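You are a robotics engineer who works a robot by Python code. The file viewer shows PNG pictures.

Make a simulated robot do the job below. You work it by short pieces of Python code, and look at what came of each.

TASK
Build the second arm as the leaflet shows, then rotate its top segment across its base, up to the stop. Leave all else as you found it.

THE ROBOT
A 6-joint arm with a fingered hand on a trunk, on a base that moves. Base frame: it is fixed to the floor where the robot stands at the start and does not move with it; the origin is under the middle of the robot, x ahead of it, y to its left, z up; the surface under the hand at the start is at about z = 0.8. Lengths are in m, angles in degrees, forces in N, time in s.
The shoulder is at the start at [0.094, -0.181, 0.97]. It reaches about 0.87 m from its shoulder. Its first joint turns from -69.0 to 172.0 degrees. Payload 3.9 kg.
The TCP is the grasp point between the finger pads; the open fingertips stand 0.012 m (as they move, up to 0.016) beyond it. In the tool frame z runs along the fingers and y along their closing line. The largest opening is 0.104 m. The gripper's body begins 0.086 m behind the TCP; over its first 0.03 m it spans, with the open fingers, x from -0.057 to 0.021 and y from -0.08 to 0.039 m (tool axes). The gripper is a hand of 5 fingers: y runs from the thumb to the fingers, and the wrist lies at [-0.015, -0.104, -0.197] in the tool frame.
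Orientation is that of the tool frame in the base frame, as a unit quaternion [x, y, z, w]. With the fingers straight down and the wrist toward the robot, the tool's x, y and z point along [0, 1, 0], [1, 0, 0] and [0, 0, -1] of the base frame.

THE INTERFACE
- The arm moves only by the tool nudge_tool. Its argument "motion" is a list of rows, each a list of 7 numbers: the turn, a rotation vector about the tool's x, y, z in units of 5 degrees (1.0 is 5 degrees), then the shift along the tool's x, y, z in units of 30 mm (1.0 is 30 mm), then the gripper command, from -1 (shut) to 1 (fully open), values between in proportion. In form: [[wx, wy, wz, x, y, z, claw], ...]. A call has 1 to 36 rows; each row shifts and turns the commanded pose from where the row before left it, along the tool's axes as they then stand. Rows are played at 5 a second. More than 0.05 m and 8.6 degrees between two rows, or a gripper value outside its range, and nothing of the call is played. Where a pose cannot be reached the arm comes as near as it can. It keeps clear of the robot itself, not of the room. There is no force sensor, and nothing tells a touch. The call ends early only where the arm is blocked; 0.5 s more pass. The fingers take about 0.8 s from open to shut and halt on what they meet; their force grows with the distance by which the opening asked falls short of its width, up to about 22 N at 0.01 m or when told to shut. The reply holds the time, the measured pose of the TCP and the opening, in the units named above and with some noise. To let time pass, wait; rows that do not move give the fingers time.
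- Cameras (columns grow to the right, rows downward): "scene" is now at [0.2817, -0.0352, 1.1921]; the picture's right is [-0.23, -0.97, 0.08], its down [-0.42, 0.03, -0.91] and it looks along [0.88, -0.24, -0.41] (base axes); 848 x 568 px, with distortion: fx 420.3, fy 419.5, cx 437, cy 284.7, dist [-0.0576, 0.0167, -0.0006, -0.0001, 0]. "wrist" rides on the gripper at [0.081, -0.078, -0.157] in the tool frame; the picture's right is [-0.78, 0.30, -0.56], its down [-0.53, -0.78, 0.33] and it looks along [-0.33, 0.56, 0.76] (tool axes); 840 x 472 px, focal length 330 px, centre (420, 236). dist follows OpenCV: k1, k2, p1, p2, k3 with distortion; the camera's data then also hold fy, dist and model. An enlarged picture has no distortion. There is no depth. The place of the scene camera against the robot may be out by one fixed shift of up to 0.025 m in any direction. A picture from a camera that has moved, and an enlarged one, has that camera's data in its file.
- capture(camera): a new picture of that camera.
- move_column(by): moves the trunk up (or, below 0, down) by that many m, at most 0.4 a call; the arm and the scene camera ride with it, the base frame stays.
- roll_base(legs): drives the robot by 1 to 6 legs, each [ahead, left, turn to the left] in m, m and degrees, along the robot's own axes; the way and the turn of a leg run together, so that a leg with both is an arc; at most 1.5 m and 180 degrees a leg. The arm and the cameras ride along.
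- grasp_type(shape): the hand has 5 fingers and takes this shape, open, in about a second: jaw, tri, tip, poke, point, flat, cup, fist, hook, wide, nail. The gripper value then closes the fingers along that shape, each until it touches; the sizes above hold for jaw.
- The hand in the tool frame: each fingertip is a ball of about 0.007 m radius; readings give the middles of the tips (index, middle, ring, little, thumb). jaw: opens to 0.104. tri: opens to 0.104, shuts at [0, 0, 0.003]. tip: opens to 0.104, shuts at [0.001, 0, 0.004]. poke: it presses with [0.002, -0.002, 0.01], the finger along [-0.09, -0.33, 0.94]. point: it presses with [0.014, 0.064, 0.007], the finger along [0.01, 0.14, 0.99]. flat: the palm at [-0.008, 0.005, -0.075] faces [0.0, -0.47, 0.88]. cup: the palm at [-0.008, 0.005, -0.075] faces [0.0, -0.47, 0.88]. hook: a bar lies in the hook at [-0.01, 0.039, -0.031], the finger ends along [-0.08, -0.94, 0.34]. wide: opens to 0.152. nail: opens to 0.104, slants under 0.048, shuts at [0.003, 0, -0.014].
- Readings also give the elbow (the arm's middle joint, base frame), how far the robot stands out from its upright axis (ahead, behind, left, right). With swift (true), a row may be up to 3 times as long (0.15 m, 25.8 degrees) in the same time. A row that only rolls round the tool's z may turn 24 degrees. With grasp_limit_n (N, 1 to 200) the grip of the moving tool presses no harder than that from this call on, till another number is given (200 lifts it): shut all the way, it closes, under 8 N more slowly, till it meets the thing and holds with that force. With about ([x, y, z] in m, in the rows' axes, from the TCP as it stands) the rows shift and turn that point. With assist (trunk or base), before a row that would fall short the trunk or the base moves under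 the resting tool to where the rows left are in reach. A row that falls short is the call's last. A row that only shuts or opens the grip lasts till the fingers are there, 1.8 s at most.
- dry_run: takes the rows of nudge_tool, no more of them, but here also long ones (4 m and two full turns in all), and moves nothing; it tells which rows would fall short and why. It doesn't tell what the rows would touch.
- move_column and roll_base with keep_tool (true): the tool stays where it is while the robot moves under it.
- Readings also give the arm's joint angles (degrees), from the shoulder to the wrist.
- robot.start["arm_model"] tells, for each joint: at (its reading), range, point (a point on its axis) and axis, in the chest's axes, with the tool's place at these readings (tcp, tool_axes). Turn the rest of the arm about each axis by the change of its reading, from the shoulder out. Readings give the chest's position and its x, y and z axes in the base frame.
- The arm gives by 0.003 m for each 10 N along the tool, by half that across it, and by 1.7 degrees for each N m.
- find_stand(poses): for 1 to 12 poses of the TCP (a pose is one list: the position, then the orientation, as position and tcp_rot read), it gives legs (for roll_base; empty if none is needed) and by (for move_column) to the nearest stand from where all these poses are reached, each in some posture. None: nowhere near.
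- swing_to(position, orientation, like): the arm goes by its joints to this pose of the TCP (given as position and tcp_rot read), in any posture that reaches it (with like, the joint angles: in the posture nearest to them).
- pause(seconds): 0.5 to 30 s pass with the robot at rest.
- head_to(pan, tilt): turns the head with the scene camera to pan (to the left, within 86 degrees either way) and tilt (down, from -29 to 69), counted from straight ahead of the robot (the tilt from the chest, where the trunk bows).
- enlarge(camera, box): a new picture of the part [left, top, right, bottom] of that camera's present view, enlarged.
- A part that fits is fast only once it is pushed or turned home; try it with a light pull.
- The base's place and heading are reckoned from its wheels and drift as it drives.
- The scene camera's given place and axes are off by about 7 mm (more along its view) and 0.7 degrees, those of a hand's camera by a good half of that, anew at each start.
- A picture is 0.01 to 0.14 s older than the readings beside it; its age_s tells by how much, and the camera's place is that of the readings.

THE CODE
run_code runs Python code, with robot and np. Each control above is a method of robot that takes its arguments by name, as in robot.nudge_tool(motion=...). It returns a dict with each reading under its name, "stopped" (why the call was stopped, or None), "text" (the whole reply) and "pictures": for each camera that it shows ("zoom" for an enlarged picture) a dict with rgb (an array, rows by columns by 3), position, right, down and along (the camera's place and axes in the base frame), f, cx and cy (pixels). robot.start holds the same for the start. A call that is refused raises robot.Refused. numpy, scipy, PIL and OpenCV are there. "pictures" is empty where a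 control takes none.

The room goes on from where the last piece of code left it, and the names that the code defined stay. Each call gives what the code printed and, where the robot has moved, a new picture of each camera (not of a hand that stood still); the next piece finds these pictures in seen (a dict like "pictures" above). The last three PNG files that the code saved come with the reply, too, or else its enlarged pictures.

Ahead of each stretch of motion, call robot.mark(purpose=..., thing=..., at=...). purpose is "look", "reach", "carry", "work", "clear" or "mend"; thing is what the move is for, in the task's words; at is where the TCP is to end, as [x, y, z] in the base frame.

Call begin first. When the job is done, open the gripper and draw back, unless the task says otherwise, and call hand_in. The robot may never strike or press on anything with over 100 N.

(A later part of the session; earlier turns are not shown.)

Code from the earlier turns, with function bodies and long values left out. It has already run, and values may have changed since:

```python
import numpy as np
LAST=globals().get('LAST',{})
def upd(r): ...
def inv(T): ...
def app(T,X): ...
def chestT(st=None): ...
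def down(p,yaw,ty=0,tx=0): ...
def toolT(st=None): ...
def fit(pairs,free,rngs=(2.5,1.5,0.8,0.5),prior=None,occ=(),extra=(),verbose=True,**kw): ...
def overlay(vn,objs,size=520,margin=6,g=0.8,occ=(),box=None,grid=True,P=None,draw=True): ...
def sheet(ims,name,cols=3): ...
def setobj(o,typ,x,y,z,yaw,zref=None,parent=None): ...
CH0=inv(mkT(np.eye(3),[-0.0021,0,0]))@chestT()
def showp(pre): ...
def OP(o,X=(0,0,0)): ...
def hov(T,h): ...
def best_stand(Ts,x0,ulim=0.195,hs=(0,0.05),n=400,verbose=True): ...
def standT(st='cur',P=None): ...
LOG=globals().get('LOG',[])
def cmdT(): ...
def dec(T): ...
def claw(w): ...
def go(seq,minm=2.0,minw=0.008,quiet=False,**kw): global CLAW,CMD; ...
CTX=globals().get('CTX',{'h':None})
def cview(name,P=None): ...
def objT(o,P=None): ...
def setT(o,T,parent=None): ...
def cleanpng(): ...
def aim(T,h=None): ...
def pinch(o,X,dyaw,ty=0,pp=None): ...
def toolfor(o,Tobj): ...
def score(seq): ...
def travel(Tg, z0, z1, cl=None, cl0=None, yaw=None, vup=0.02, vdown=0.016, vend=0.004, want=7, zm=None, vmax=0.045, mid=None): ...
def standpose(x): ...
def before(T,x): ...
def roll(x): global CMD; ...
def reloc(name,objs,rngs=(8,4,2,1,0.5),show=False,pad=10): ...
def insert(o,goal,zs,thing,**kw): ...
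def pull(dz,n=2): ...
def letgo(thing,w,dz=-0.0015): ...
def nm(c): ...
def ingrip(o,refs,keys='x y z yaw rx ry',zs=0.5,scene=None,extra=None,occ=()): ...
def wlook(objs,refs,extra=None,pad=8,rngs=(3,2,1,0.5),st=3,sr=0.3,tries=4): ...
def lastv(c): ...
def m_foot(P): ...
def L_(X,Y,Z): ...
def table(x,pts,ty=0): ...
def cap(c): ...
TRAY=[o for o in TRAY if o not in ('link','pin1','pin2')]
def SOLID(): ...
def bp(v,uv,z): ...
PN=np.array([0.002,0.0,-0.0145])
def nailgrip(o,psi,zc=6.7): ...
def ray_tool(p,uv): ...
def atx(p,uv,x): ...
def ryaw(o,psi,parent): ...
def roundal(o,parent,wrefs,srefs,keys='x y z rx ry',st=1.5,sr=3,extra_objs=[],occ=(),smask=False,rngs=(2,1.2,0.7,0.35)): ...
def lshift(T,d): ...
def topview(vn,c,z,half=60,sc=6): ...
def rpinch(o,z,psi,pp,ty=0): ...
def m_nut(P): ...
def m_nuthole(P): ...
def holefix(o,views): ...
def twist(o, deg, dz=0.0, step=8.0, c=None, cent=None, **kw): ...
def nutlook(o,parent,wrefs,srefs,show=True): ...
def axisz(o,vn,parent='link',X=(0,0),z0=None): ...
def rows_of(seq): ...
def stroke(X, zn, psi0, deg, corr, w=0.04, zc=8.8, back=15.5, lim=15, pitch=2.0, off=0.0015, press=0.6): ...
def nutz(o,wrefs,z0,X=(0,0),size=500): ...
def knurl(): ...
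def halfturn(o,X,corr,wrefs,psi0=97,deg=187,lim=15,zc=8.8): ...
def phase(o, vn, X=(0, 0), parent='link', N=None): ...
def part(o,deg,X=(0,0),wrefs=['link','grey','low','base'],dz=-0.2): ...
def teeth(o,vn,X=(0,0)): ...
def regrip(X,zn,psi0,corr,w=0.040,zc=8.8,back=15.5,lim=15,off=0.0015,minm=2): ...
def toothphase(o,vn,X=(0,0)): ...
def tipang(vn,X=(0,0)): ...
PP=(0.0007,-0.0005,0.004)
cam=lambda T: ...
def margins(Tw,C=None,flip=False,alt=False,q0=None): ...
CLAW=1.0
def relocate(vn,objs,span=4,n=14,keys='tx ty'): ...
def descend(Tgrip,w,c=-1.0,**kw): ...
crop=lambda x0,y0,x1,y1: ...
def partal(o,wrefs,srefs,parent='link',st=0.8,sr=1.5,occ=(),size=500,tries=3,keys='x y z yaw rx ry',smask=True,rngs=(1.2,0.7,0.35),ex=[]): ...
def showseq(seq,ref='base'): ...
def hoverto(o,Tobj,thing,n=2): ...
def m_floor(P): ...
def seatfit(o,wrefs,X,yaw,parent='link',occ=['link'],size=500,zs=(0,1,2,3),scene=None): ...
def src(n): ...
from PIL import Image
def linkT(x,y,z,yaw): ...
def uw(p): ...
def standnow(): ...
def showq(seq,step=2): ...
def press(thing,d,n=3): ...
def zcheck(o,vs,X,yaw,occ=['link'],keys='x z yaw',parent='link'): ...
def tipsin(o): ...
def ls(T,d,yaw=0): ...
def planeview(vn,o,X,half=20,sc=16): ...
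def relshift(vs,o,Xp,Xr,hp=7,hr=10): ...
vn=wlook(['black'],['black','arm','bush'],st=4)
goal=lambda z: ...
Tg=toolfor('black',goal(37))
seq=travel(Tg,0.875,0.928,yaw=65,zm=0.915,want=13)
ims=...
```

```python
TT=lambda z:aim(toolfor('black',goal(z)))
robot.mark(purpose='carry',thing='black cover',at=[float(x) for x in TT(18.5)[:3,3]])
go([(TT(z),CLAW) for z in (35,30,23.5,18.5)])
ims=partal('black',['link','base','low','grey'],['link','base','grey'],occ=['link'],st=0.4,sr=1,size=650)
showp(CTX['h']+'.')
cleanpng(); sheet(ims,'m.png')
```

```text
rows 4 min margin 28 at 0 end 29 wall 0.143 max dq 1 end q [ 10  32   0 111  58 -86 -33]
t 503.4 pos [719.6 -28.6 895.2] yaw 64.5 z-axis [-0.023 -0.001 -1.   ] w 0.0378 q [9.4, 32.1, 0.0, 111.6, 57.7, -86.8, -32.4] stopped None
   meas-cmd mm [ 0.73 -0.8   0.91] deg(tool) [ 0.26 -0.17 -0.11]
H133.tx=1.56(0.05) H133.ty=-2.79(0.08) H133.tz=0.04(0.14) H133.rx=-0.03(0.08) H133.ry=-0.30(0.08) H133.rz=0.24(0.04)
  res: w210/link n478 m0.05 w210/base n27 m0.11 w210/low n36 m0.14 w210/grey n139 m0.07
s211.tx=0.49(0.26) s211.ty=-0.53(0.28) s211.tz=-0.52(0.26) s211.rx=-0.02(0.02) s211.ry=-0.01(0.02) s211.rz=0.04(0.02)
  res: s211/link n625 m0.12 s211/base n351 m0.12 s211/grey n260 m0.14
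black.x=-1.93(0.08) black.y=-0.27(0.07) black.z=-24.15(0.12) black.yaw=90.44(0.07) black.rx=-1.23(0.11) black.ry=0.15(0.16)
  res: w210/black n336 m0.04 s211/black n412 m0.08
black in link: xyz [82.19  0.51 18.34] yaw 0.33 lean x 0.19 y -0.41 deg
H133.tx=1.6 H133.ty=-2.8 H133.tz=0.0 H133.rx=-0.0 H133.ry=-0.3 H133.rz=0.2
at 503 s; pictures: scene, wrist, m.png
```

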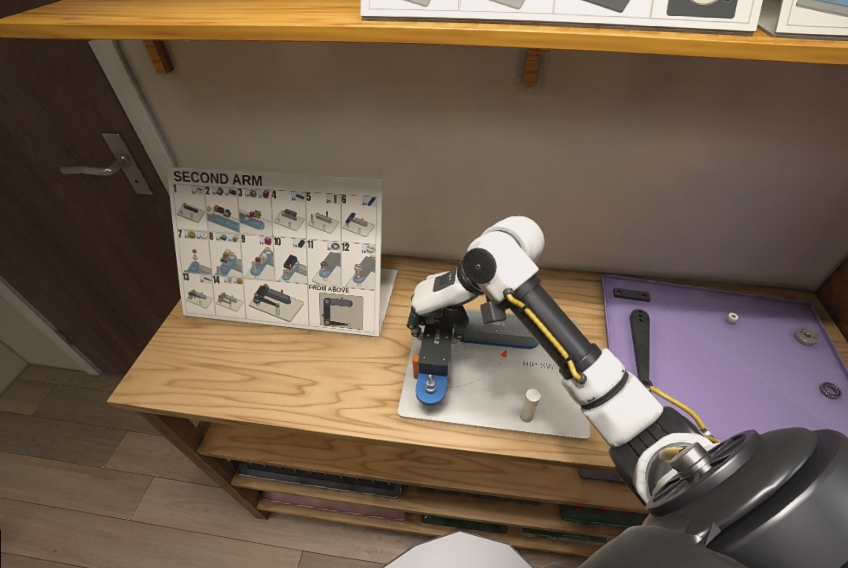

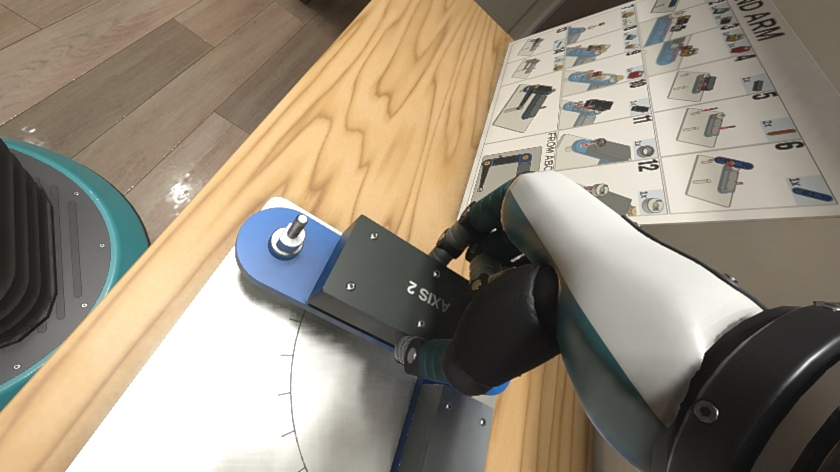

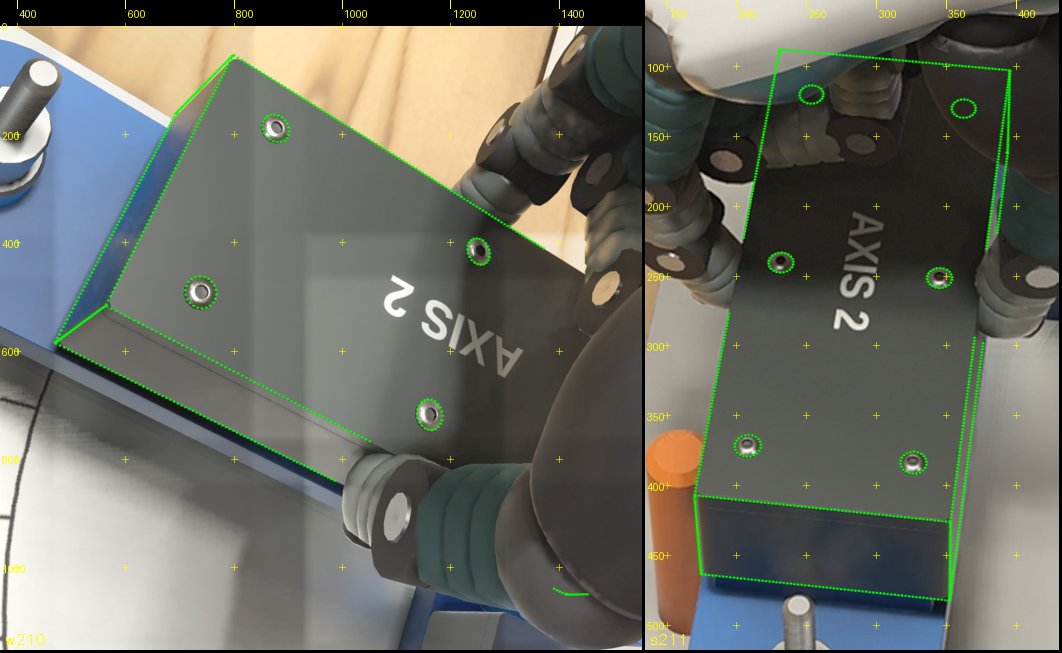

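```python
insert('black',goal,[17.5,16.3,14.5,12.5,10.5,8.8],'black cover')
ims=partal('black',['link','base','low','grey'],['link','base','grey'],occ=['link'],st=0.4,sr=1,size=650)
showp(CTX['h']+'.'); V1=lastv('w')
cleanpng(); sheet(ims,'m.png')
```

```text
rows 6 min margin 29 at 0 end 30 wall 0.227 max dq 1 end q [  9  32   0 110  58 -85 -34]
t 505.0 pos [717.9 -27.  885.1] yaw 64.0 z-axis [-0.021  0.009 -1.   ] w 0.0378 q [8.5, 31.7, 0.0, 110.8, 57.3, -85.2, -33.1] stopped None
   meas-cmd mm [-0.66  0.26  0.33] deg(tool) [ 0.11 -0.24  0.03]
by the readings the part is at z 8.24 (asked 8.8)
H134.tx=1.53(0.05) H134.ty=-2.75(0.07) H134.tz=1.02(0.14) H134.rx=0.01(0.09) H134.ry=-0.43(0.09) H134.rz=0.11(0.04)
  res: w212/link n504 m0.05 w212/base n15 m0.07 w212/low n37 m0.18 w212/grey n126 m0.05
s213.tx=0.31(0.26) s213.ty=-0.63(0.29) s213.tz=-0.61(0.26) s213.rx=-0.01(0.02) s213.ry=-0.02(0.02) s213.rz=0.03(0.02)
  res: s213/link n573 m0.13 s213/base n346 m0.13 s213/grey n249 m0.18
black.x=-2.02(0.09) black.y=-0.37(0.06) black.z=-24.01(0.12) black.yaw=90.56(0.07) black.rx=-1.16(0.11) black.ry=0.17(0.17)
  res: w212/black n347 m0.06 s213/black n392 m0.06
black in link: xyz [82.71  0.02  9.92] yaw 0.00 lean x 0.03 y 0.08 deg
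H134.tx=1.5 H134.ty=-2.8 H134.tz=1.0 H134.rx=0.0 H134.ry=-0.4 H134.rz=0.1
at 505 s; pictures: scene, wrist, m.png
```

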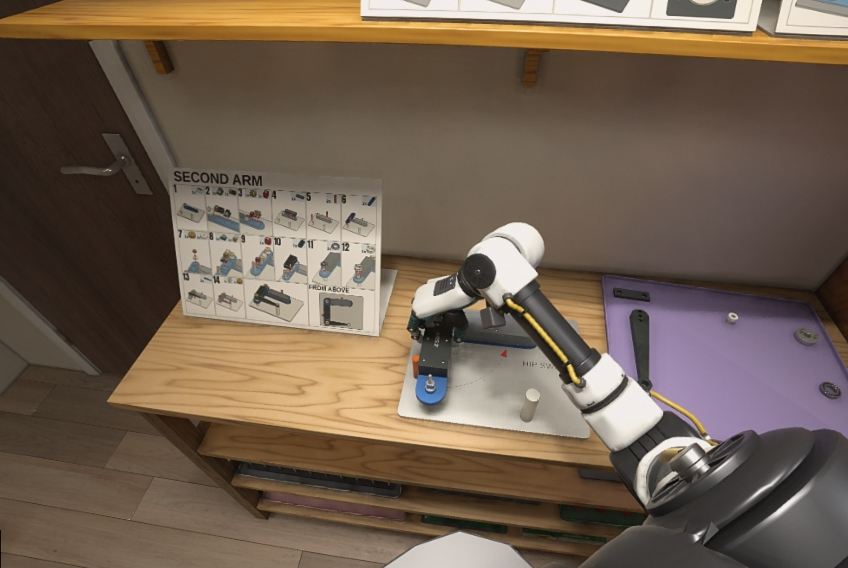

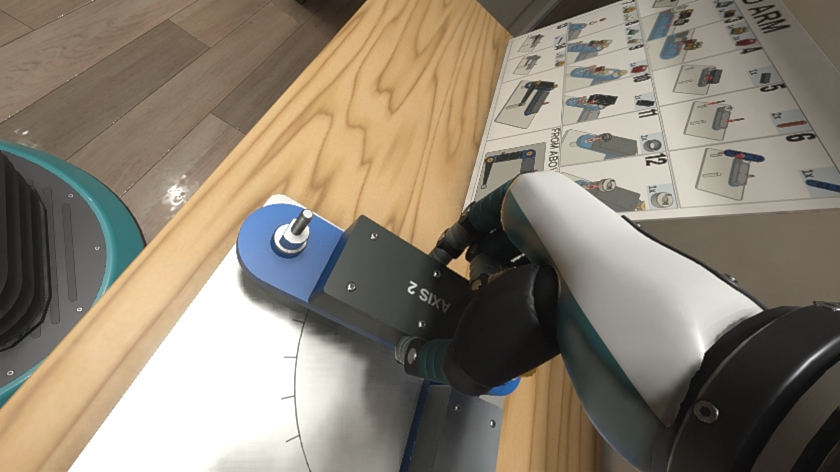

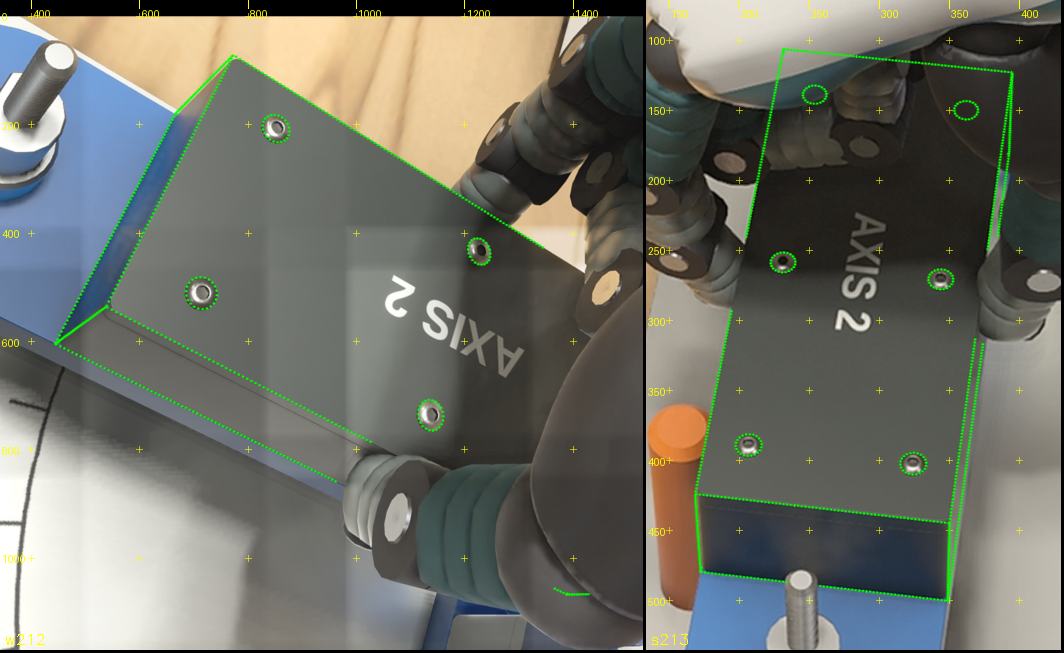

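```python
press('black cover',6.3)
R4=['link','base','low','grey']
ims=partal('black',R4,['link','base','grey'],occ=['link'],st=0.4,sr=1); V2=lastv('w')
showp(CTX['h']+'.')
robot.mark(purpose='work',thing='black cover',at=[float(x) for x in hov(cmdT(),0.0093)[:3,3]])
pull(9.3,3)
ims=partal('black',R4,['link','base','grey'],occ=['link'],st=0.4,sr=1); V3=lastv('w')
showp(CTX['h']+'.')
zcheck('black',[V1,V2,V3],(82.8,0,9.8),0)
cleanpng(); sheet(ims,'m.png')
```

```text
rows 4 min margin 30 at 0 end 31 wall 0.227 max dq 1 end q [  8  31   0 109  57 -84 -35]
t 505.8 pos [719.6 -27.2 885.4] yaw 64.1 z-axis [-0.022  0.011 -1.   ] w 0.0383 q [8.9, 31.4, 0.0, 110.1, 57.4, -85.1, -33.5] stopped None
   meas-cmd mm [1.04 0.07 6.93] deg(tool) [ 0.03 -0.1  -0.08]
H135.tx=1.87(0.06) H135.ty=-2.55(0.09) H135.tz=5.98(0.16) H135.rx=0.18(0.14) H135.ry=-0.24(0.11) H135.rz=0.47(0.04)
  res: w214/link n503 m0.07 w214/base n3 m0.18 w214/low n36 m0.11 w214/grey n128 m0.11
s215.tx=0.46(0.27) s215.ty=-0.42(0.31) s215.tz=-0.53(0.28) s215.rx=-0.02(0.02) s215.ry=-0.01(0.02) s215.rz=0.01(0.02)
  res: s215/link n451 m0.29 s215/base n360 m0.11 s215/grey n253 m0.18
black.x=-1.82(0.12) black.y=-0.36(0.11) black.z=-23.47(0.15) black.yaw=90.38(0.10) black.rx=-1.24(0.16) black.ry=0.00(0.21)
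  res: w214/black n263 m0.09 s215/black n263 m0.16
black in link: xyz [82.58 -0.53  9.12] yaw 0.18 lean x -0.14 y 0.31 deg
H135.tx=1.9 H135.ty=-2.5 H135.tz=6.0 H135.rx=0.2 H135.ry=-0.2 H135.rz=0.5
rows 4 min margin 30 at 2 end 30 wall 0.227 max dq 2 end q [  9  32   0 109  58 -85 -34]
pull 9.3 mm: hand moved [-0.6  0.9  0.4] w 0.0381
H136.tx=1.73(0.06) H136.ty=-2.61(0.10) H136.tz=-2.10(0.16) H136.rx=0.29(0.13) H136.ry=-0.00(0.11) H136.rz=0.41(0.04)
  res: w216/link n466 m0.04 w216/base n4 m0.26 w216/low n37 m0.09 w216/grey n127 m0.10
s217.tx=0.37(0.27) s217.ty=-0.36(0.30) s217.tz=-0.55(0.27) s217.rx=-0.02(0.02) s217.ry=-0.01(0.02) s217.rz=0.01(0.02)
  res: s217/link n455 m0.28 s217/base n352 m0.09 s217/grey n274 m0.14
black.x=-2.13(0.08) black.y=-0.42(0.07) black.z=-24.05(0.13) black.yaw=90.21(0.08) black.rx=-1.59(0.11) black.ry=-0.08(0.17)
  res: w216/black n354 m0.05 s217/black n347 m0.14
black in link: xyz [82.74 -0.11  9.75] yaw -0.05 lean x -0.05 y 0.39 deg
H136.tx=1.7 H136.ty=-2.6 H136.tz=-2.1 H136.rx=0.3 H136.ry=-0.0 H136.rz=0.4
w212 x=82.73 z=9.93 yaw=0.11
w214 x=82.75 z=9.81 yaw=0.04
w216 x=82.74 z=9.70 yaw=0.07
at 507 s; pictures: scene, wrist, m.png
```

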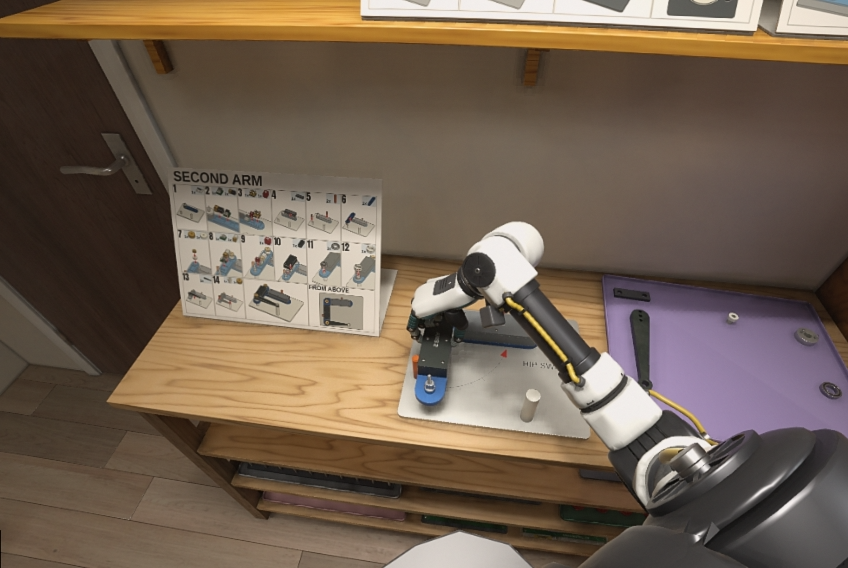

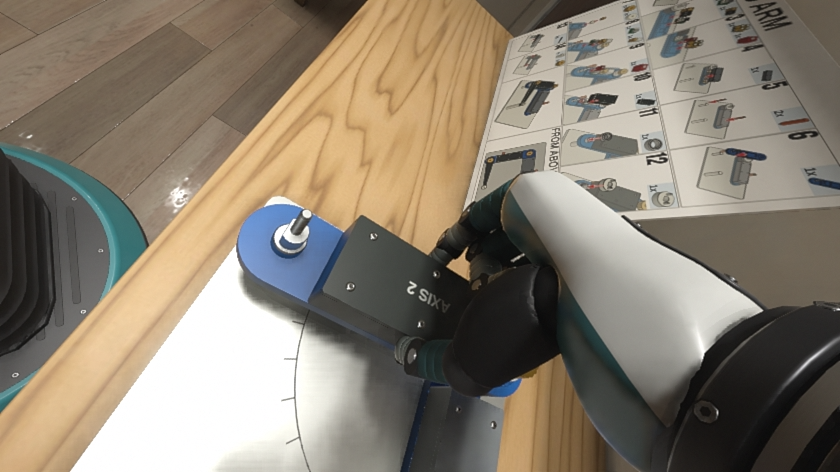

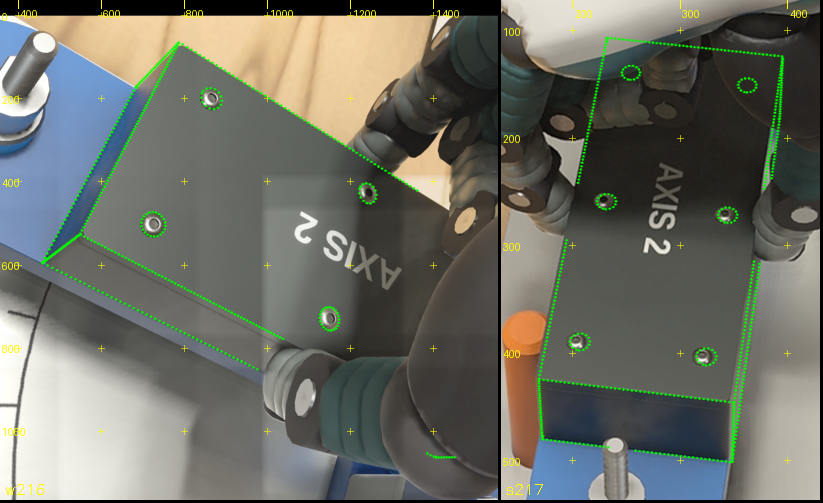

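```python
setT('black',linkT(82.75,0,9.75,0),'link') if False else None
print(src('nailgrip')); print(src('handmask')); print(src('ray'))
print(np.round(np.array(LAST['fingertips'])*1e3,1).tolist())
cleanpng()
r=robot.enlarge(camera='wrist',box=[380,190,560,380]); Z=r['pictures']['zoom']; Image.fromarray(Z['rgb']).save('a.png')
r=robot.enlarge(camera='scene',box=[395,270,485,360]); Z2=r['pictures']['zoom']; Image.fromarray(Z2['rgb']).save('b.png')
print(Z['rgb'].shape,Z2['rgb'].shape)
for i,e in enumerate(LOG):
    L_r=[x for x in e if isinstance(x,dict)][0]
    ft=np.array(L_r['fingertips'])
    if ft[0,2]<-0.004: print(i,L_r['width'],np.round(ft*1e3).astype(int).tolist())
```

```text
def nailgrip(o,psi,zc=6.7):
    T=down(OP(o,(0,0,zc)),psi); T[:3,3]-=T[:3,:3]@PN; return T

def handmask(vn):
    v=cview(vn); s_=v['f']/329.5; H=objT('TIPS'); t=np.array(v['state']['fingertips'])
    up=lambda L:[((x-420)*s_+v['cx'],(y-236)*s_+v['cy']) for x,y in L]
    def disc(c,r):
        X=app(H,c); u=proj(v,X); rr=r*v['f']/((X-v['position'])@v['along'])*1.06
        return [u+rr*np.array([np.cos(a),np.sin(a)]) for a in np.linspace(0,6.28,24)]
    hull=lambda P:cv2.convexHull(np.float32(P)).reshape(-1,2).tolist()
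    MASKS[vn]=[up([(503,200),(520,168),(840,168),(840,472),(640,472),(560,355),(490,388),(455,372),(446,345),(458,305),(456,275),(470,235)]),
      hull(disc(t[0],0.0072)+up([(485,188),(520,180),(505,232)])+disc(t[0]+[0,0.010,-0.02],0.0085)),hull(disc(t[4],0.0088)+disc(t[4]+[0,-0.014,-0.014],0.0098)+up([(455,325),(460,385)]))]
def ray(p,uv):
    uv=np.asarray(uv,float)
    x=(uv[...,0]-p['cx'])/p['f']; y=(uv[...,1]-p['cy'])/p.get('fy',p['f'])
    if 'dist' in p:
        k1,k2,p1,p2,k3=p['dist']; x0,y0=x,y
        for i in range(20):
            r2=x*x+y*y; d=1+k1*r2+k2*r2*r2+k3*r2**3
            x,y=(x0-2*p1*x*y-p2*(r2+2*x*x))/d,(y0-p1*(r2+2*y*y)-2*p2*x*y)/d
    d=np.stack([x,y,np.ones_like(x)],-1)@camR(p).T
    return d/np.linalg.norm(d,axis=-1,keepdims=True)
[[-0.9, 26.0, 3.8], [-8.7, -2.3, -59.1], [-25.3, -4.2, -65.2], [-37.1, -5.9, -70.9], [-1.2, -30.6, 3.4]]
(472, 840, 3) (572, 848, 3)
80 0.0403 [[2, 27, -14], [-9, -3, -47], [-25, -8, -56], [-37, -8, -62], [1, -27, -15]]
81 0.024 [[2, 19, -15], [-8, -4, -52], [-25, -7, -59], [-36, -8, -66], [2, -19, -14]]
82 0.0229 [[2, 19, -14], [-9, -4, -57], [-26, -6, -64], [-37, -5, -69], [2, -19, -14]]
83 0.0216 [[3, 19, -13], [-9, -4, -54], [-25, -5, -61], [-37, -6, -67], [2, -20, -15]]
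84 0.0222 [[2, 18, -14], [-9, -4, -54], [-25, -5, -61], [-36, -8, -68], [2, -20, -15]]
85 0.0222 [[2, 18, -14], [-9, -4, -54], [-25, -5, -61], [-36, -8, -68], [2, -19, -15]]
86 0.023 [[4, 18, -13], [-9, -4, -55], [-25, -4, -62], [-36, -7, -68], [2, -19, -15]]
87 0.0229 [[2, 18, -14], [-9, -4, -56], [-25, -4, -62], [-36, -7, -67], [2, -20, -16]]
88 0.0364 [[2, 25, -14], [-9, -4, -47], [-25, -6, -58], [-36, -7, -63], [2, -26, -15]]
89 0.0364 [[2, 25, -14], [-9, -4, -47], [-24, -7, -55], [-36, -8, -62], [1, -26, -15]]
at 507 s; pictures: a.png, b.png
```

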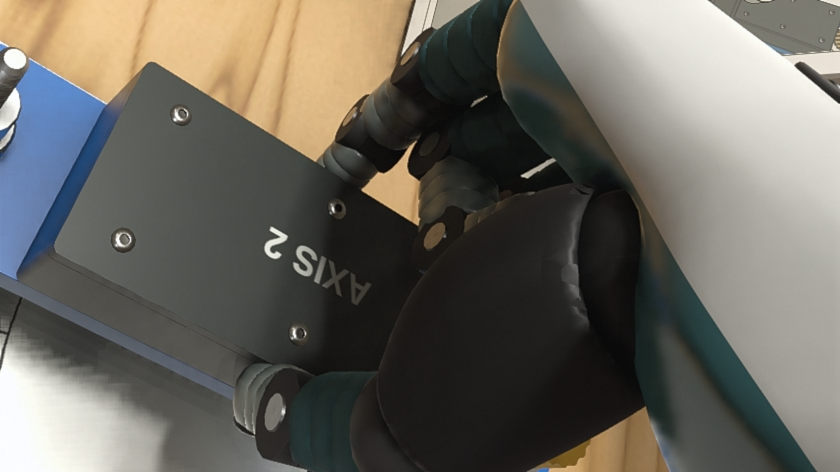

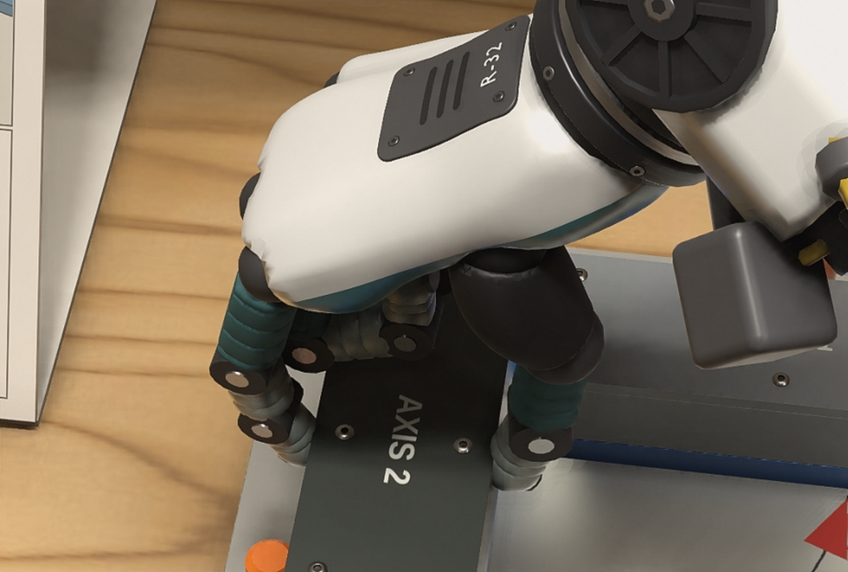

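```python
def rawray(P,uv):
    d=np.array(P['right'])*(uv[0]-P['cx'])/P['f']+np.array(P['down'])*(uv[1]-P['cy'])/P['f']+np.array(P['along']); return np.array(P['position']),d/np.linalg.norm(d)
Tt=toolT(); Ti=inv(Tt)
def tri2(a,b):
    A=np.zeros((3,3)); B=np.zeros(3)
    for o,d in (a,b):
        M=np.eye(3)-np.outer(d,d); A+=M; B+=M@o
    X=np.linalg.solve(A,B); return (app(Ti,X)*1e3).round(1), round(float(np.linalg.norm(np.cross(X-a[0],a[1])))*1e3,1)
def onx(a,x):
    o=app(Ti,a[0]); d=Ti[:3,:3]@a[1]; return ((o+d*(x*1e-3-o[0])/d[0])*1e3).round(1)
for n,w_,s_ in [('mid DIP',(435,236),(404,343)),('mid PIP',(430,143),(306,355)),('idx DIP',(347,118),(260,430)),('idx PIP',(409,50),(236,379)),('thumb IP',(274,411),(540,446))]:
    print(n,tri2(rawray(Z,w_),rawray(Z2,s_)),onx(rawray(Z,w_),-1))
```

```text
mid DIP (array([  4.1,  -6.2, -49.1]), 2.8) [ -1.   -3.4 -47. ]
mid PIP (array([  3.4,  19. , -39. ]), 3.1) [ -1.   21.8 -38.1]
idx DIP (array([ 10.4,  30.8, -14.3]), 3.0) [-1.  45.1  1.1]
idx PIP (array([ 15.5,  34.8, -40.8]), 2.9) [ -1.   58.9 -19.1]
thumb IP (array([  9.7, -40.8, -21.9]), 3.5) [ -1.  -34.6  -9.2]
at 507 s; pictures: none, as the robot has not moved
```

```python
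T=down(np.zeros(3),90,8); print('ty=+8: vertical in tool frame',(T[:3,:3].T@[0,0,1]).round(3),'PN',PN)
def scan(pts,psis,ty,box=((-0.1,0.195),(-0.3,0.5),(-30,50)),n=1500,top=6,hs=(0,0.05),seed=0):
    rng=np.random.default_rng(seed); out=[]
    Tw=[np.array([down(p+[0,0,h],ps,t) for ps in P for h in hs]) for p,P,t in zip(pts,psis,ty)]
    def ev(x):
        C=standpose(x)@CH0; r=[]
        for Tk,P in zip(Tw,psis):
            q,m,wall,E,W=margins(Tk,C); s=np.minimum(m,wall*700).reshape(len(P),-1).min(1); r.append((s.max(),P[int(s.argmax())]))
        return min(a for a,b in r),r
    for i in range(n):
        x=np.array([rng.uniform(*b) for b in box]); s,r=ev(x); out.append((s,x,r))
    out.sort(key=lambda o:-o[0]); res=[]
    for s,x,r in out[:top]:
        for i in range(80):
            y=x+rng.normal(size=3)*[0.02,0.03,4]*rng.choice([1,0.3]); y[0]=min(y[0],0.195); s2,r2=ev(y)
            if s2>s: s,x,r=s2,y,r2
        print(x.round(3),[(round(float(a)),int(b)) for a,b in r]); res.append(x)
    return res
import time; t0=time.time()
sg=8 if (T[:3,:3].T@[0,0,1])[0]>0 else -8
print('sign',sg)
pb=OP('bear',(0,0,1)); pe=L_(162.6,0,12)
res=scan([pb,pe],[list(range(-170,181,10)),[80,85,90]],[sg,sg],n=500,top=5)
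print(time.time()-t0)
```

```text
ty=+8: vertical in tool frame [ 0.139  0.    -0.99 ] PN [ 0.002   0.     -0.0145]
sign 8
[ 0.01   0.001 17.991] [(22, -120), (21, 80)]
[ 0.003  0.014 17.194] [(22, -110), (21, 80)]
[ 0.033 -0.037 18.72 ] [(23, -130), (22, 80)]
[ 0.026 -0.027 18.838] [(22, -130), (23, 80)]
[ 0.031 -0.027 18.169] [(23, -130), (22, 80)]
51.06356358528137
at 507 s; pictures: none, as the robot has not moved
```

```python
PS=list(range(-170,151,10))
pts=[('bear',OP('bear',(0,0,1))),('hub',OP('hub',(0,0,13))),('arm',OP('arm',(55,0,13))),('bush',OP('bush',(0,0,19))),('nutR',OP('nutR',(0,0,13))),('elbow',L_(162.6,0,25)),('armpl',L_(162.6,55,42)),('post',L_(162.6,160.5,50))]
for x,ty in [((0.026,-0.027,18.8),8),((0.026,-0.027,18.8),0),((0.07,-0.07,22),0),((0.11,-0.10,25),0)]:
    print(x,ty); table(x,pts,ty)
```

```text
(0.026, -0.027, 18.8) 8
psi    -170 -160 -150 -140 -130 -120 -110 -100  -90  -80  -70  -60  -50  -40  -30  -20  -10    0   10   20   30   40   50   60   70   80   90  100  110  120  130  140  150
bear      .    .    .   13   24   22   14    .    .    .    .    .    .    .    .    .    .    .    .    .    .    .    .    .    .    .    .    .    .    .    .    .    .
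hub       .    .    .    .    .    .    .    .    .    .    .    .    .    .    .    .    .    .    .    .    .    .    .    .    .    .    .    .    .    .    .    .    .
arm       .    .    .    .    .    .    8   26   28   32   36   40   45   50   55   58   52   46   38   27    3    .    .    .    .    .    .    .    .    .    .    .    .
bush      .    .    .    .    .    .    .    .    .    .    .    3    2    .    .    .    .    .    .    .    .    .    .    .    .    .    .    .    .    .    .    .    .
nutR     -6    .    .    .    .    .    .    .    .    .    .    .    .    .    .    .    .    .    .    .    .    .    .    .    .    .    .    .    .    .    .    .    .
elbow     .    .    .    .    .    .    .    .    .    1    1    1    1    2    3    4    6    8   11   14   16   19   20   22   23   22    .    .    .    .    .    .    .
armpl     .    .    .    .    .   -3    1    4    3    3    3    3    3    4    6    8   10   13   16   19   22   25   24   21   17   14   10    7    .    .    .    .    .
post      .    .    .    .    .    .   -7   -2    2    7   10   11   12   14   17   20   24   25   26   27   27   27   25   21   16   11    5    0   -5    .    .    .    .
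(0.026, -0.027, 18.8) 0
psi    -170 -160 -150 -140 -130 -120 -110 -100  -90  -80  -70  -60  -50  -40  -30  -20  -10    0   10   20   30   40   50   60   70   80   90  100  110  120  130  140  150
bear      .    .    .    .    4   21   22   17    0    .    .    .    .    .    .    .    .    .    .    .    .    .    .    .    .    .    .    .    .    .    .    .    .
hub       .    .    .    .    .    .    .    .    .    .    .    .    .    .    .    .    .    .    .    .    .    .    .    .    .    .    .    .    .    .    .    .    .
arm       .    .    .    .    .    .    .    .   25   29   32   36   40   44   49   53   56   55   49   42   32   16    .    .    .    .    .    .    .    .    .    .    .
bush      .    .    .    .    .    .    .    .    .    .    .    .   -7    .    .    .    .    .    .    .    .    .    .    .    .    .    .    .    .    .    .    .    .
nutR      5    1    .    .    .    .    .    .    .    .    .    .    .    .    .    .    .    .    .    .    .    .    .    .    .    .    .    .    .    .    .    .    .
elbow     .    .    .    .    .    .    .    .    .    .    2    2    1    1    2    3    4    5    7   10   12   15   17   19   21   22   20   16    .    .    .    .    .
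armpl     .    .    .    .    .    .    .    2    4    4    4    3    3    4    4    5    7    9   12   15   18   21   23   22   19   16   12    9    5    3   -3    .    .
post      .    .    .    .    .    .    .   -7   -2    1    6   10   11   12   14   16   19   22   23   24   25   25   25   23   20   15   10    4    0   -6    .    .    .
(0.07, -0.07, 22) 0
psi    -170 -160 -150 -140 -130 -120 -110 -100  -90  -80  -70  -60  -50  -40  -30  -20  -10    0   10   20   30   40   50   60   70   80   90  100  110  120  130  140  150
bear      .    6    9   15   10    .    .    .    .    .    .    .    .    .    .    .    .    .    .    .    .    .    .    .    .    .    .    .    .    .    .    .    .
hub       .    .    .    .    .    .    .    .   16   22   19   12    4   -2   -2    7    0    .    .    .    .    .    .    .    .    .    .    .    .    .    .    .    .
arm       .    .    .    .    .   -5   11   13   16   19   23   27   32   37   42   48   54   54   55   51   48   45   39   29   13    .    .    .    .    .    .    .    .
bush      .    .    .    .    .    .    .    .   20   33   41   42   40   36   31   27   24   22   13    .    .    .    .    .    .    .    .    .    .    .    .    .    .
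nutR      .    .    .    .    .    .    .    .    .    .    .    .    .    .    .    .    .    .    .    .    .    .    .    .    .    .    .    .    .    .    .    .    .
elbow     .    .    .    .    .    .    .    .    .    .    0    0   -1   -1   -1    0    0    1    3    5    7   10   13   15   17   18   19   17   15    .    .    .    .
armpl     .    .    .    .    .    .    .    0    1    1    0    0    0    0    0    0    2    3    6    9   12   15   18   20   19   16   12    9    5    2    0   -6    .
post      .    .    .    .    .    .    .    .   -5    0    4    5    5    5    6    8   11   14   18   21   21   21   21   20   18   15   11    5    0   -5    .    .    .
(0.11, -0.1, 25) 0
psi    -170 -160 -150 -140 -130 -120 -110 -100  -90  -80  -70  -60  -50  -40  -30  -20  -10    0   10   20   30   40   50   60   70   80   90  100  110  120  130  140  150
bear     -4   -1    .    .    .    .    .    .    .    .    .    .    .    .    .    .    .    .    .    .    .    .    .    .    .    .    .    .    .    .    .    .   -4
hub       .    .    .    .    .   16   18   11    .    .    .    .    .    .    .    .    .    .    .    .    .    .    .    .    .    .    .    .    .    .    .    .    .
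arm       .    .    .   -1   -1    0    2    4    8   12   16   21   26   32   38   44   43   44   44   42   40   40   41   41   40   32   23    8   -8    .    .    .    .
bush      .    .    .    .    .    9   16   19   23   29   34   27   14    .    .    .    .    .   -7    4   13    9    .    .    .    .    .    .    .    .    .    .    .
nutR      .    .    .    .    .    .    .    .    .    .    .    .    .    .    .    .    .    .    .    .    .    .    .    .    .    .    .    .    .    .    .    .    .
elbow     .    .    .    .    .    .    .    .    .    .   -2   -2   -3   -3   -3   -3   -3   -2    0    1    3    6    9   11   14   15   17   17   14   12    .    .    .
armpl     .    .    .    .    .    .   -4   -3   -1    0   -1   -2   -3   -3   -3   -3   -2    0    1    4    7   10   13   16   18   15   12    8    5    1   -1   -4   -5
post      .    .    .    .    .    .    .    .   -8   -2    1    1    0    0    0    2    4    6   10   14   19   19   18   18   17   14   11    6    1   -4    .    .    .
at 507 s; pictures: none, as the robot has not moved
```

```python
letgo('black cover',0.062,dz=-0.002)
setobj('black','black',82.75,0,9.75,0,parent='link')
def nailT(p,psi,ty=0,pn=None):
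    T=down(p,psi,ty); T[:3,3]-=T[:3,:3]@(PN if pn is None else np.array(pn)); return T
Pb=[nailT(OP('bear',(0,0,11.5)),-128,8),nailT(L_(162.6,0,9.6+11.5),86,8)]
xs=best_stand(Pb,(0.03,-0.03,19))
Th=hov(Pb[0],0.05); Tb=before(Th,xs); print(dec(Th).round(3),dec(Tb).round(3),uw(Tb[:3,3]),margins(np.array([Tb]),standT()@chestT())[1:3])
x0=standnow()
for t in np.linspace(0,1,5):
    x=x0+(xs-x0)*t; T=standpose(x)@inv(standpose(xs))@Th; print(uw(T[:3,3]),(inv(objT('base'))@T)[:3,3].round(3),margins(np.array([T]),standpose(x)@CH0)[1:3])
seq=travel(Tb,0.925,0.87,cl=1.0,yaw=-135,want=13,zm=0.915)
showseq(seq); print(score(seq)); print(robot.dry_run(motion=rows_of(seq[:36]))['text'][:150])
```

```text
rows 1 min margin 30 at 0 end 30 wall 0.227 max dq 1 end q [  9  32   0 110  58 -85 -34]
[ 0.041 -0.02  17.257] [23. 20.]
[   0.448   -0.685    0.851 -128.       0.       8.   ] [   0.612   -0.534    0.851 -130.53     0.       8.   ] [ 0.781 -0.224  0.851] (array([23.7108]), array([0.0853]))
[ 0.781 -0.224  0.851] [0.499 0.036 0.041] (array([23.3024]), array([0.0853]))
[ 0.76  -0.276  0.851] [0.551 0.015 0.041] (array([23.3024]), array([0.107]))
[ 0.738 -0.327  0.851] [ 0.603 -0.005  0.041] (array([23.3024]), array([0.1288]))
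[ 0.717 -0.379  0.851] [ 0.654 -0.026  0.041] (array([23.3024]), array([0.0981]))
[ 0.696 -0.43   0.851] [ 0.706 -0.047  0.041] (array([23.3024]), array([0.0466]))
bend [  0.054  -0.014   0.    -45.815]
[-4, -85, 90]64 [-2, -84, 110]63 [6, -80, 115]58 [18, -75, 114]51 [31, -68, 114]43 [44, -62, 113]36 [57, -56, 113]28 [70, -49, 112]20 [83, -43, 112]12 [97, -37, 111]4 [110, -30, 110]-4 [123, -24, 110]-12 [136, -18, 109]-19 [149, -11, 109]-27 [163, -5, 108]-35 [176, 1, 108]-43 [189, 8, 107]-51 [202, 14, 107]-59 [215, 20, 106]-66 [228, 27, 105]-74 [253, 31, 102]-82 [292, 32, 96]-90 [332, 33, 89]-98 [372, 33, 82]-106 [411, 34, 75]-113 [445, 35, 69]-120 [471, 36, 65]-125 [491, 36, 60]-129 [499, 36, 49]-131 [499, 36, 41]-131
(np.float64(10.38976837659227), np.float64(0.085313496729053), np.float64(10.673460093442145))
every row is in reach
fingertips at the last pose, as now bent (base frame): [[0.584, -0.569, 0.847], [0.598, -0.528, 0.905], [0.586, -0.515, 0.91], [
at 508 s; pictures: scene, wrist
```

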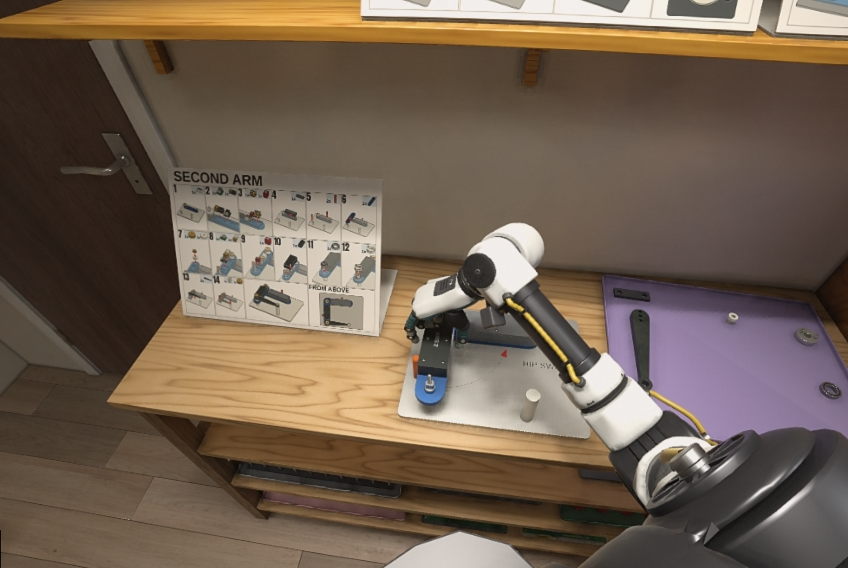

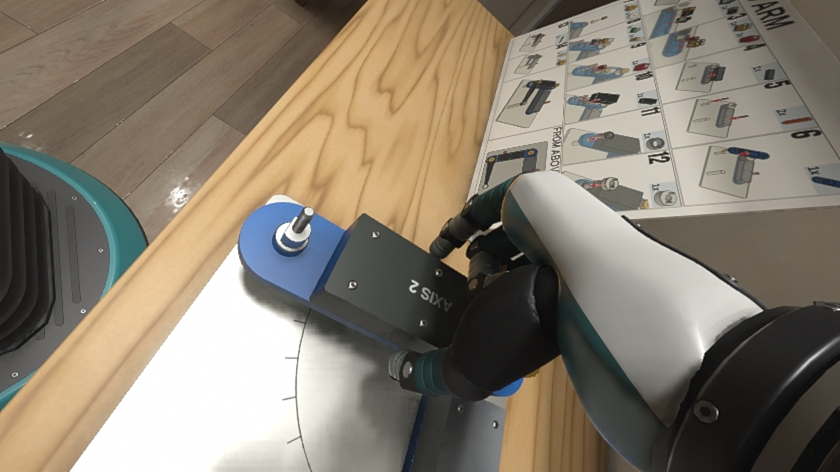

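```python
Th=hov(Pb[0],0.055); Tb=before(Th,xs)
seq=travel(Tb,0.925,0.87,cl=1.0,yaw=-135,mid=np.array([0.054,-0.014,0,-45.8]),zm=0.912)
robot.mark(purpose='reach',thing='bearing',at=[float(x) for x in Pb[0][:3,3]])
go(seq)
upd(robot.grasp_type(shape='nail')); CLAW=1.0
roll(xs)
s=nm('s'); reloc(s,['base','low','grey','pin2'])
fit([(s,'link'),(s,'black')],['link.yaw'],rngs=(2,1,0.5),occ=SOLID()+['black'])
vn=wlook(['bear'],['bear','hub','nutR'],st=4)
cleanpng(); sheet([overlay(s,['link','black','base','grey','pin1'],size=900,occ=SOLID()+['black'])],'reloc.png'); sheet([overlay(vn,['bear','hub','nutR'],size=900)],'m.png')
```

```text
bend [  0.054  -0.014   0.    -45.8  ]
rows 30 min margin 11 at 25 end 22 wall 0.085 max dq 10 end q [ -9  63   0  70  34 -90 134]
t 514.2 pos [ 612.5 -531.5  855.6] yaw -130.6 z-axis [ 0.105 -0.09  -0.99 ] w 0.0998 q [-12.3, 65.3, 0.0, 72.9, 37.3, -90.2, 137.1] stopped None
   meas-cmd mm [ 0.26  2.25 -0.27] deg(tool) [ 0.01 -0.05  0.07]
leg [-0.232 -0.109  2.53 ] asked [ 0.026 -0.04 ] 17.0 got [0.0293, -0.0418, 16.7] None
getcmd n 60 rms 0.55 vs tracked mm [-1.   -1.42  0.99] deg [-0.08  0.06  0.13] reading-cmd [ 1.    1.42 -0.99]
t 517.6 pos [ 447.4 -680.1  856. ] yaw -127.9 z-axis [ 0.109 -0.083 -0.991] w 0.0998 q [-12.3, 65.3, 0.0, 73.1, 37.2, -90.3, 137.3] stopped None
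S10.tx=1.01(0.05) S10.ty=6.89(0.04) S10.rz=0.24(0.02)
  res: s218/base n410 m0.11 s218/low n195 m0.08 s218/grey n569 m0.19 s218/pin2 n147 m0.18
link.yaw=-90.53(0.01)
  res: s218/link n553 m0.06 s218/black n499 m0.27
H137.tx=2.22(0.24) H137.ty=-0.56(0.21) H137.tz=-1.27(0.24) H137.rx=-0.07(0.25) H137.ry=-0.00(0.22) H137.rz=0.13(0.08)
  res: w219/bear n167 m0.06 w219/hub n243 m0.13
at 518 s; pictures: scene, wrist, reloc.png, m.png
```

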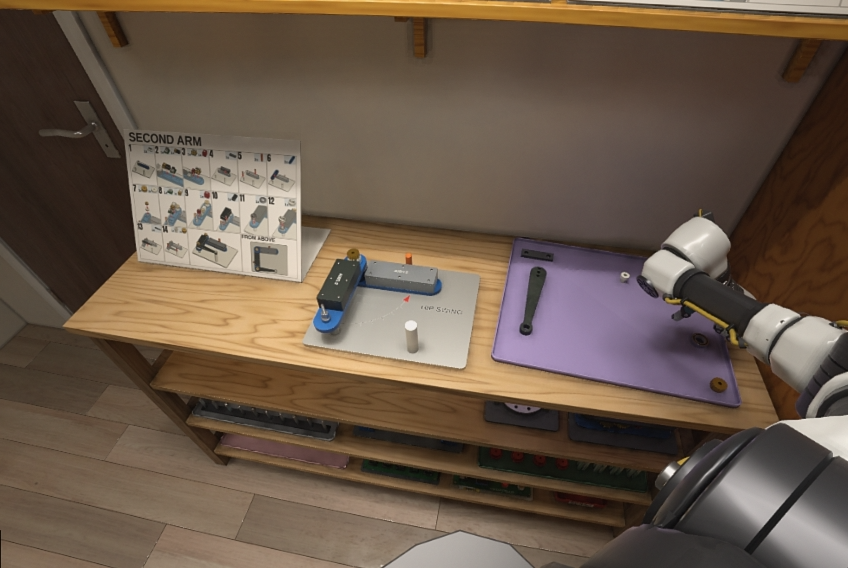

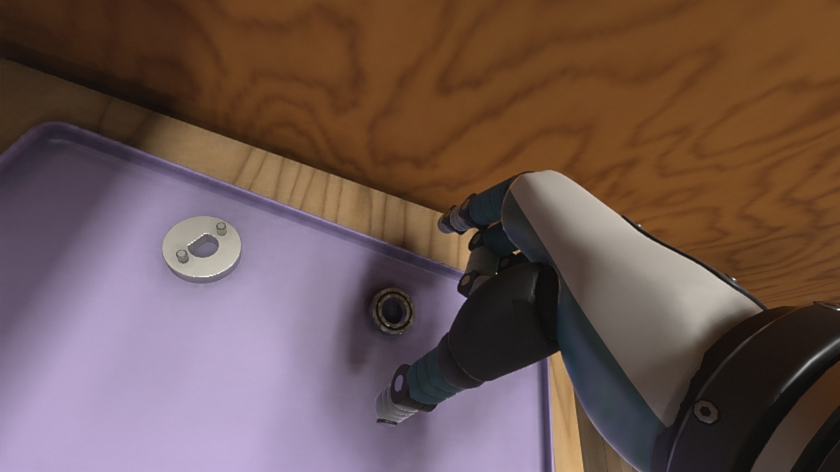

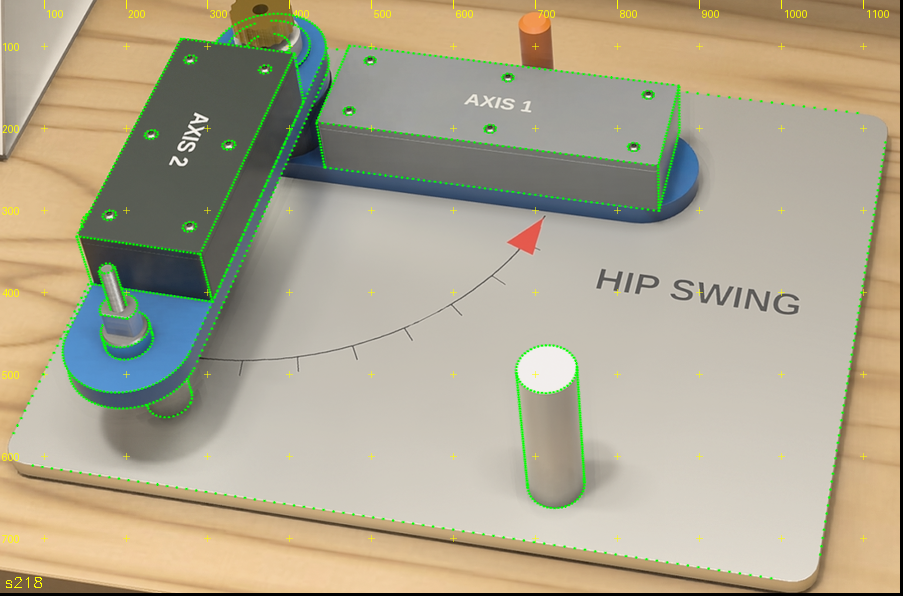

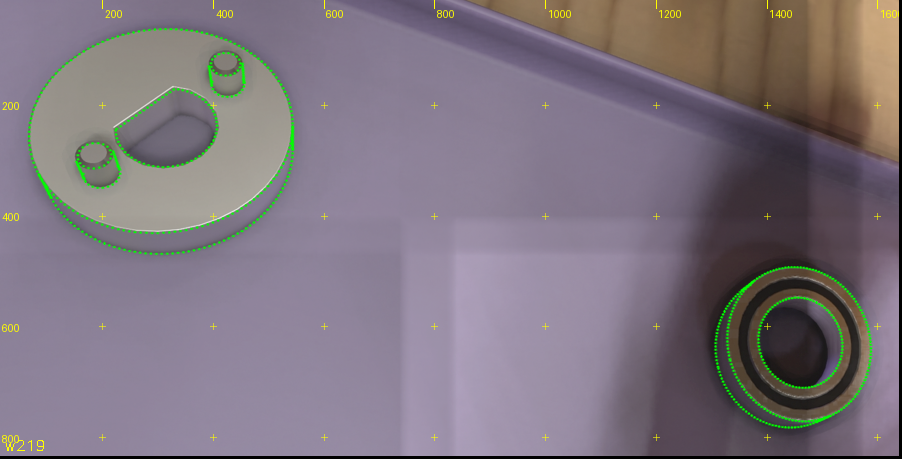

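```python
cview(vn)
Tgp=nailT(OP('bear',(0,0,11.7)),-128,8); Tg=aim(Tgp)
robot.mark(purpose='reach',thing='bearing',at=[float(x) for x in Tg[:3,3]])
w=0.041
seq=[(hov(Tg,0.050),claw(0.07)),(hov(Tg,0.042),claw(w)),(hov(Tg,0.032),claw(w)),(hov(Tg,0.021),claw(w)),(hov(Tg,0.012),claw(w)),(hov(Tg,0.006),claw(w)),(hov(Tg,0.003),claw(w))]
go(seq)
vn=wlook(['bear'],['bear','hub'],st=3); tipsin('bear'); showp(CTX['h']+'.')
cleanpng(); sheet([overlay(vn,['bear'],size=600,margin=25)],'m.png')
```

```text
rows 7 min margin 24 at 0 end 30 wall 0.046 max dq 5 end q [  2  53   0  57  21 -85 128]
t 519.3 pos [ 446.  -683.8  804.2] yaw -127.9 z-axis [ 0.109 -0.082 -0.991] w 0.0411 q [-0.4, 53.8, 0.0, 59.2, 22.8, -86.0, 129.2] stopped None
   meas-cmd mm [ 0.04  0.26 -1.14] deg(tool) [ 0.14 -0.12 -0.22]
H138.tx=0.79(0.09) H138.ty=-1.59(0.09) H138.tz=-1.70(0.19) H138.rx=-0.06(0.24) H138.ry=0.08(0.20) H138.rz=0.26(0.09)
  res: w220/bear n146 m0.03 w220/hub n253 m0.12
[[-18.8, -22.1, 13.5], [-11.4, 11.5, 44.9], [14.4, 22.0, 13.4]]
H138.tx=0.8 H138.ty=-1.6 H138.tz=-1.7 H138.rx=-0.1 H138.ry=0.1 H138.rz=0.3
at 519 s; pictures: scene, wrist, m.png
```

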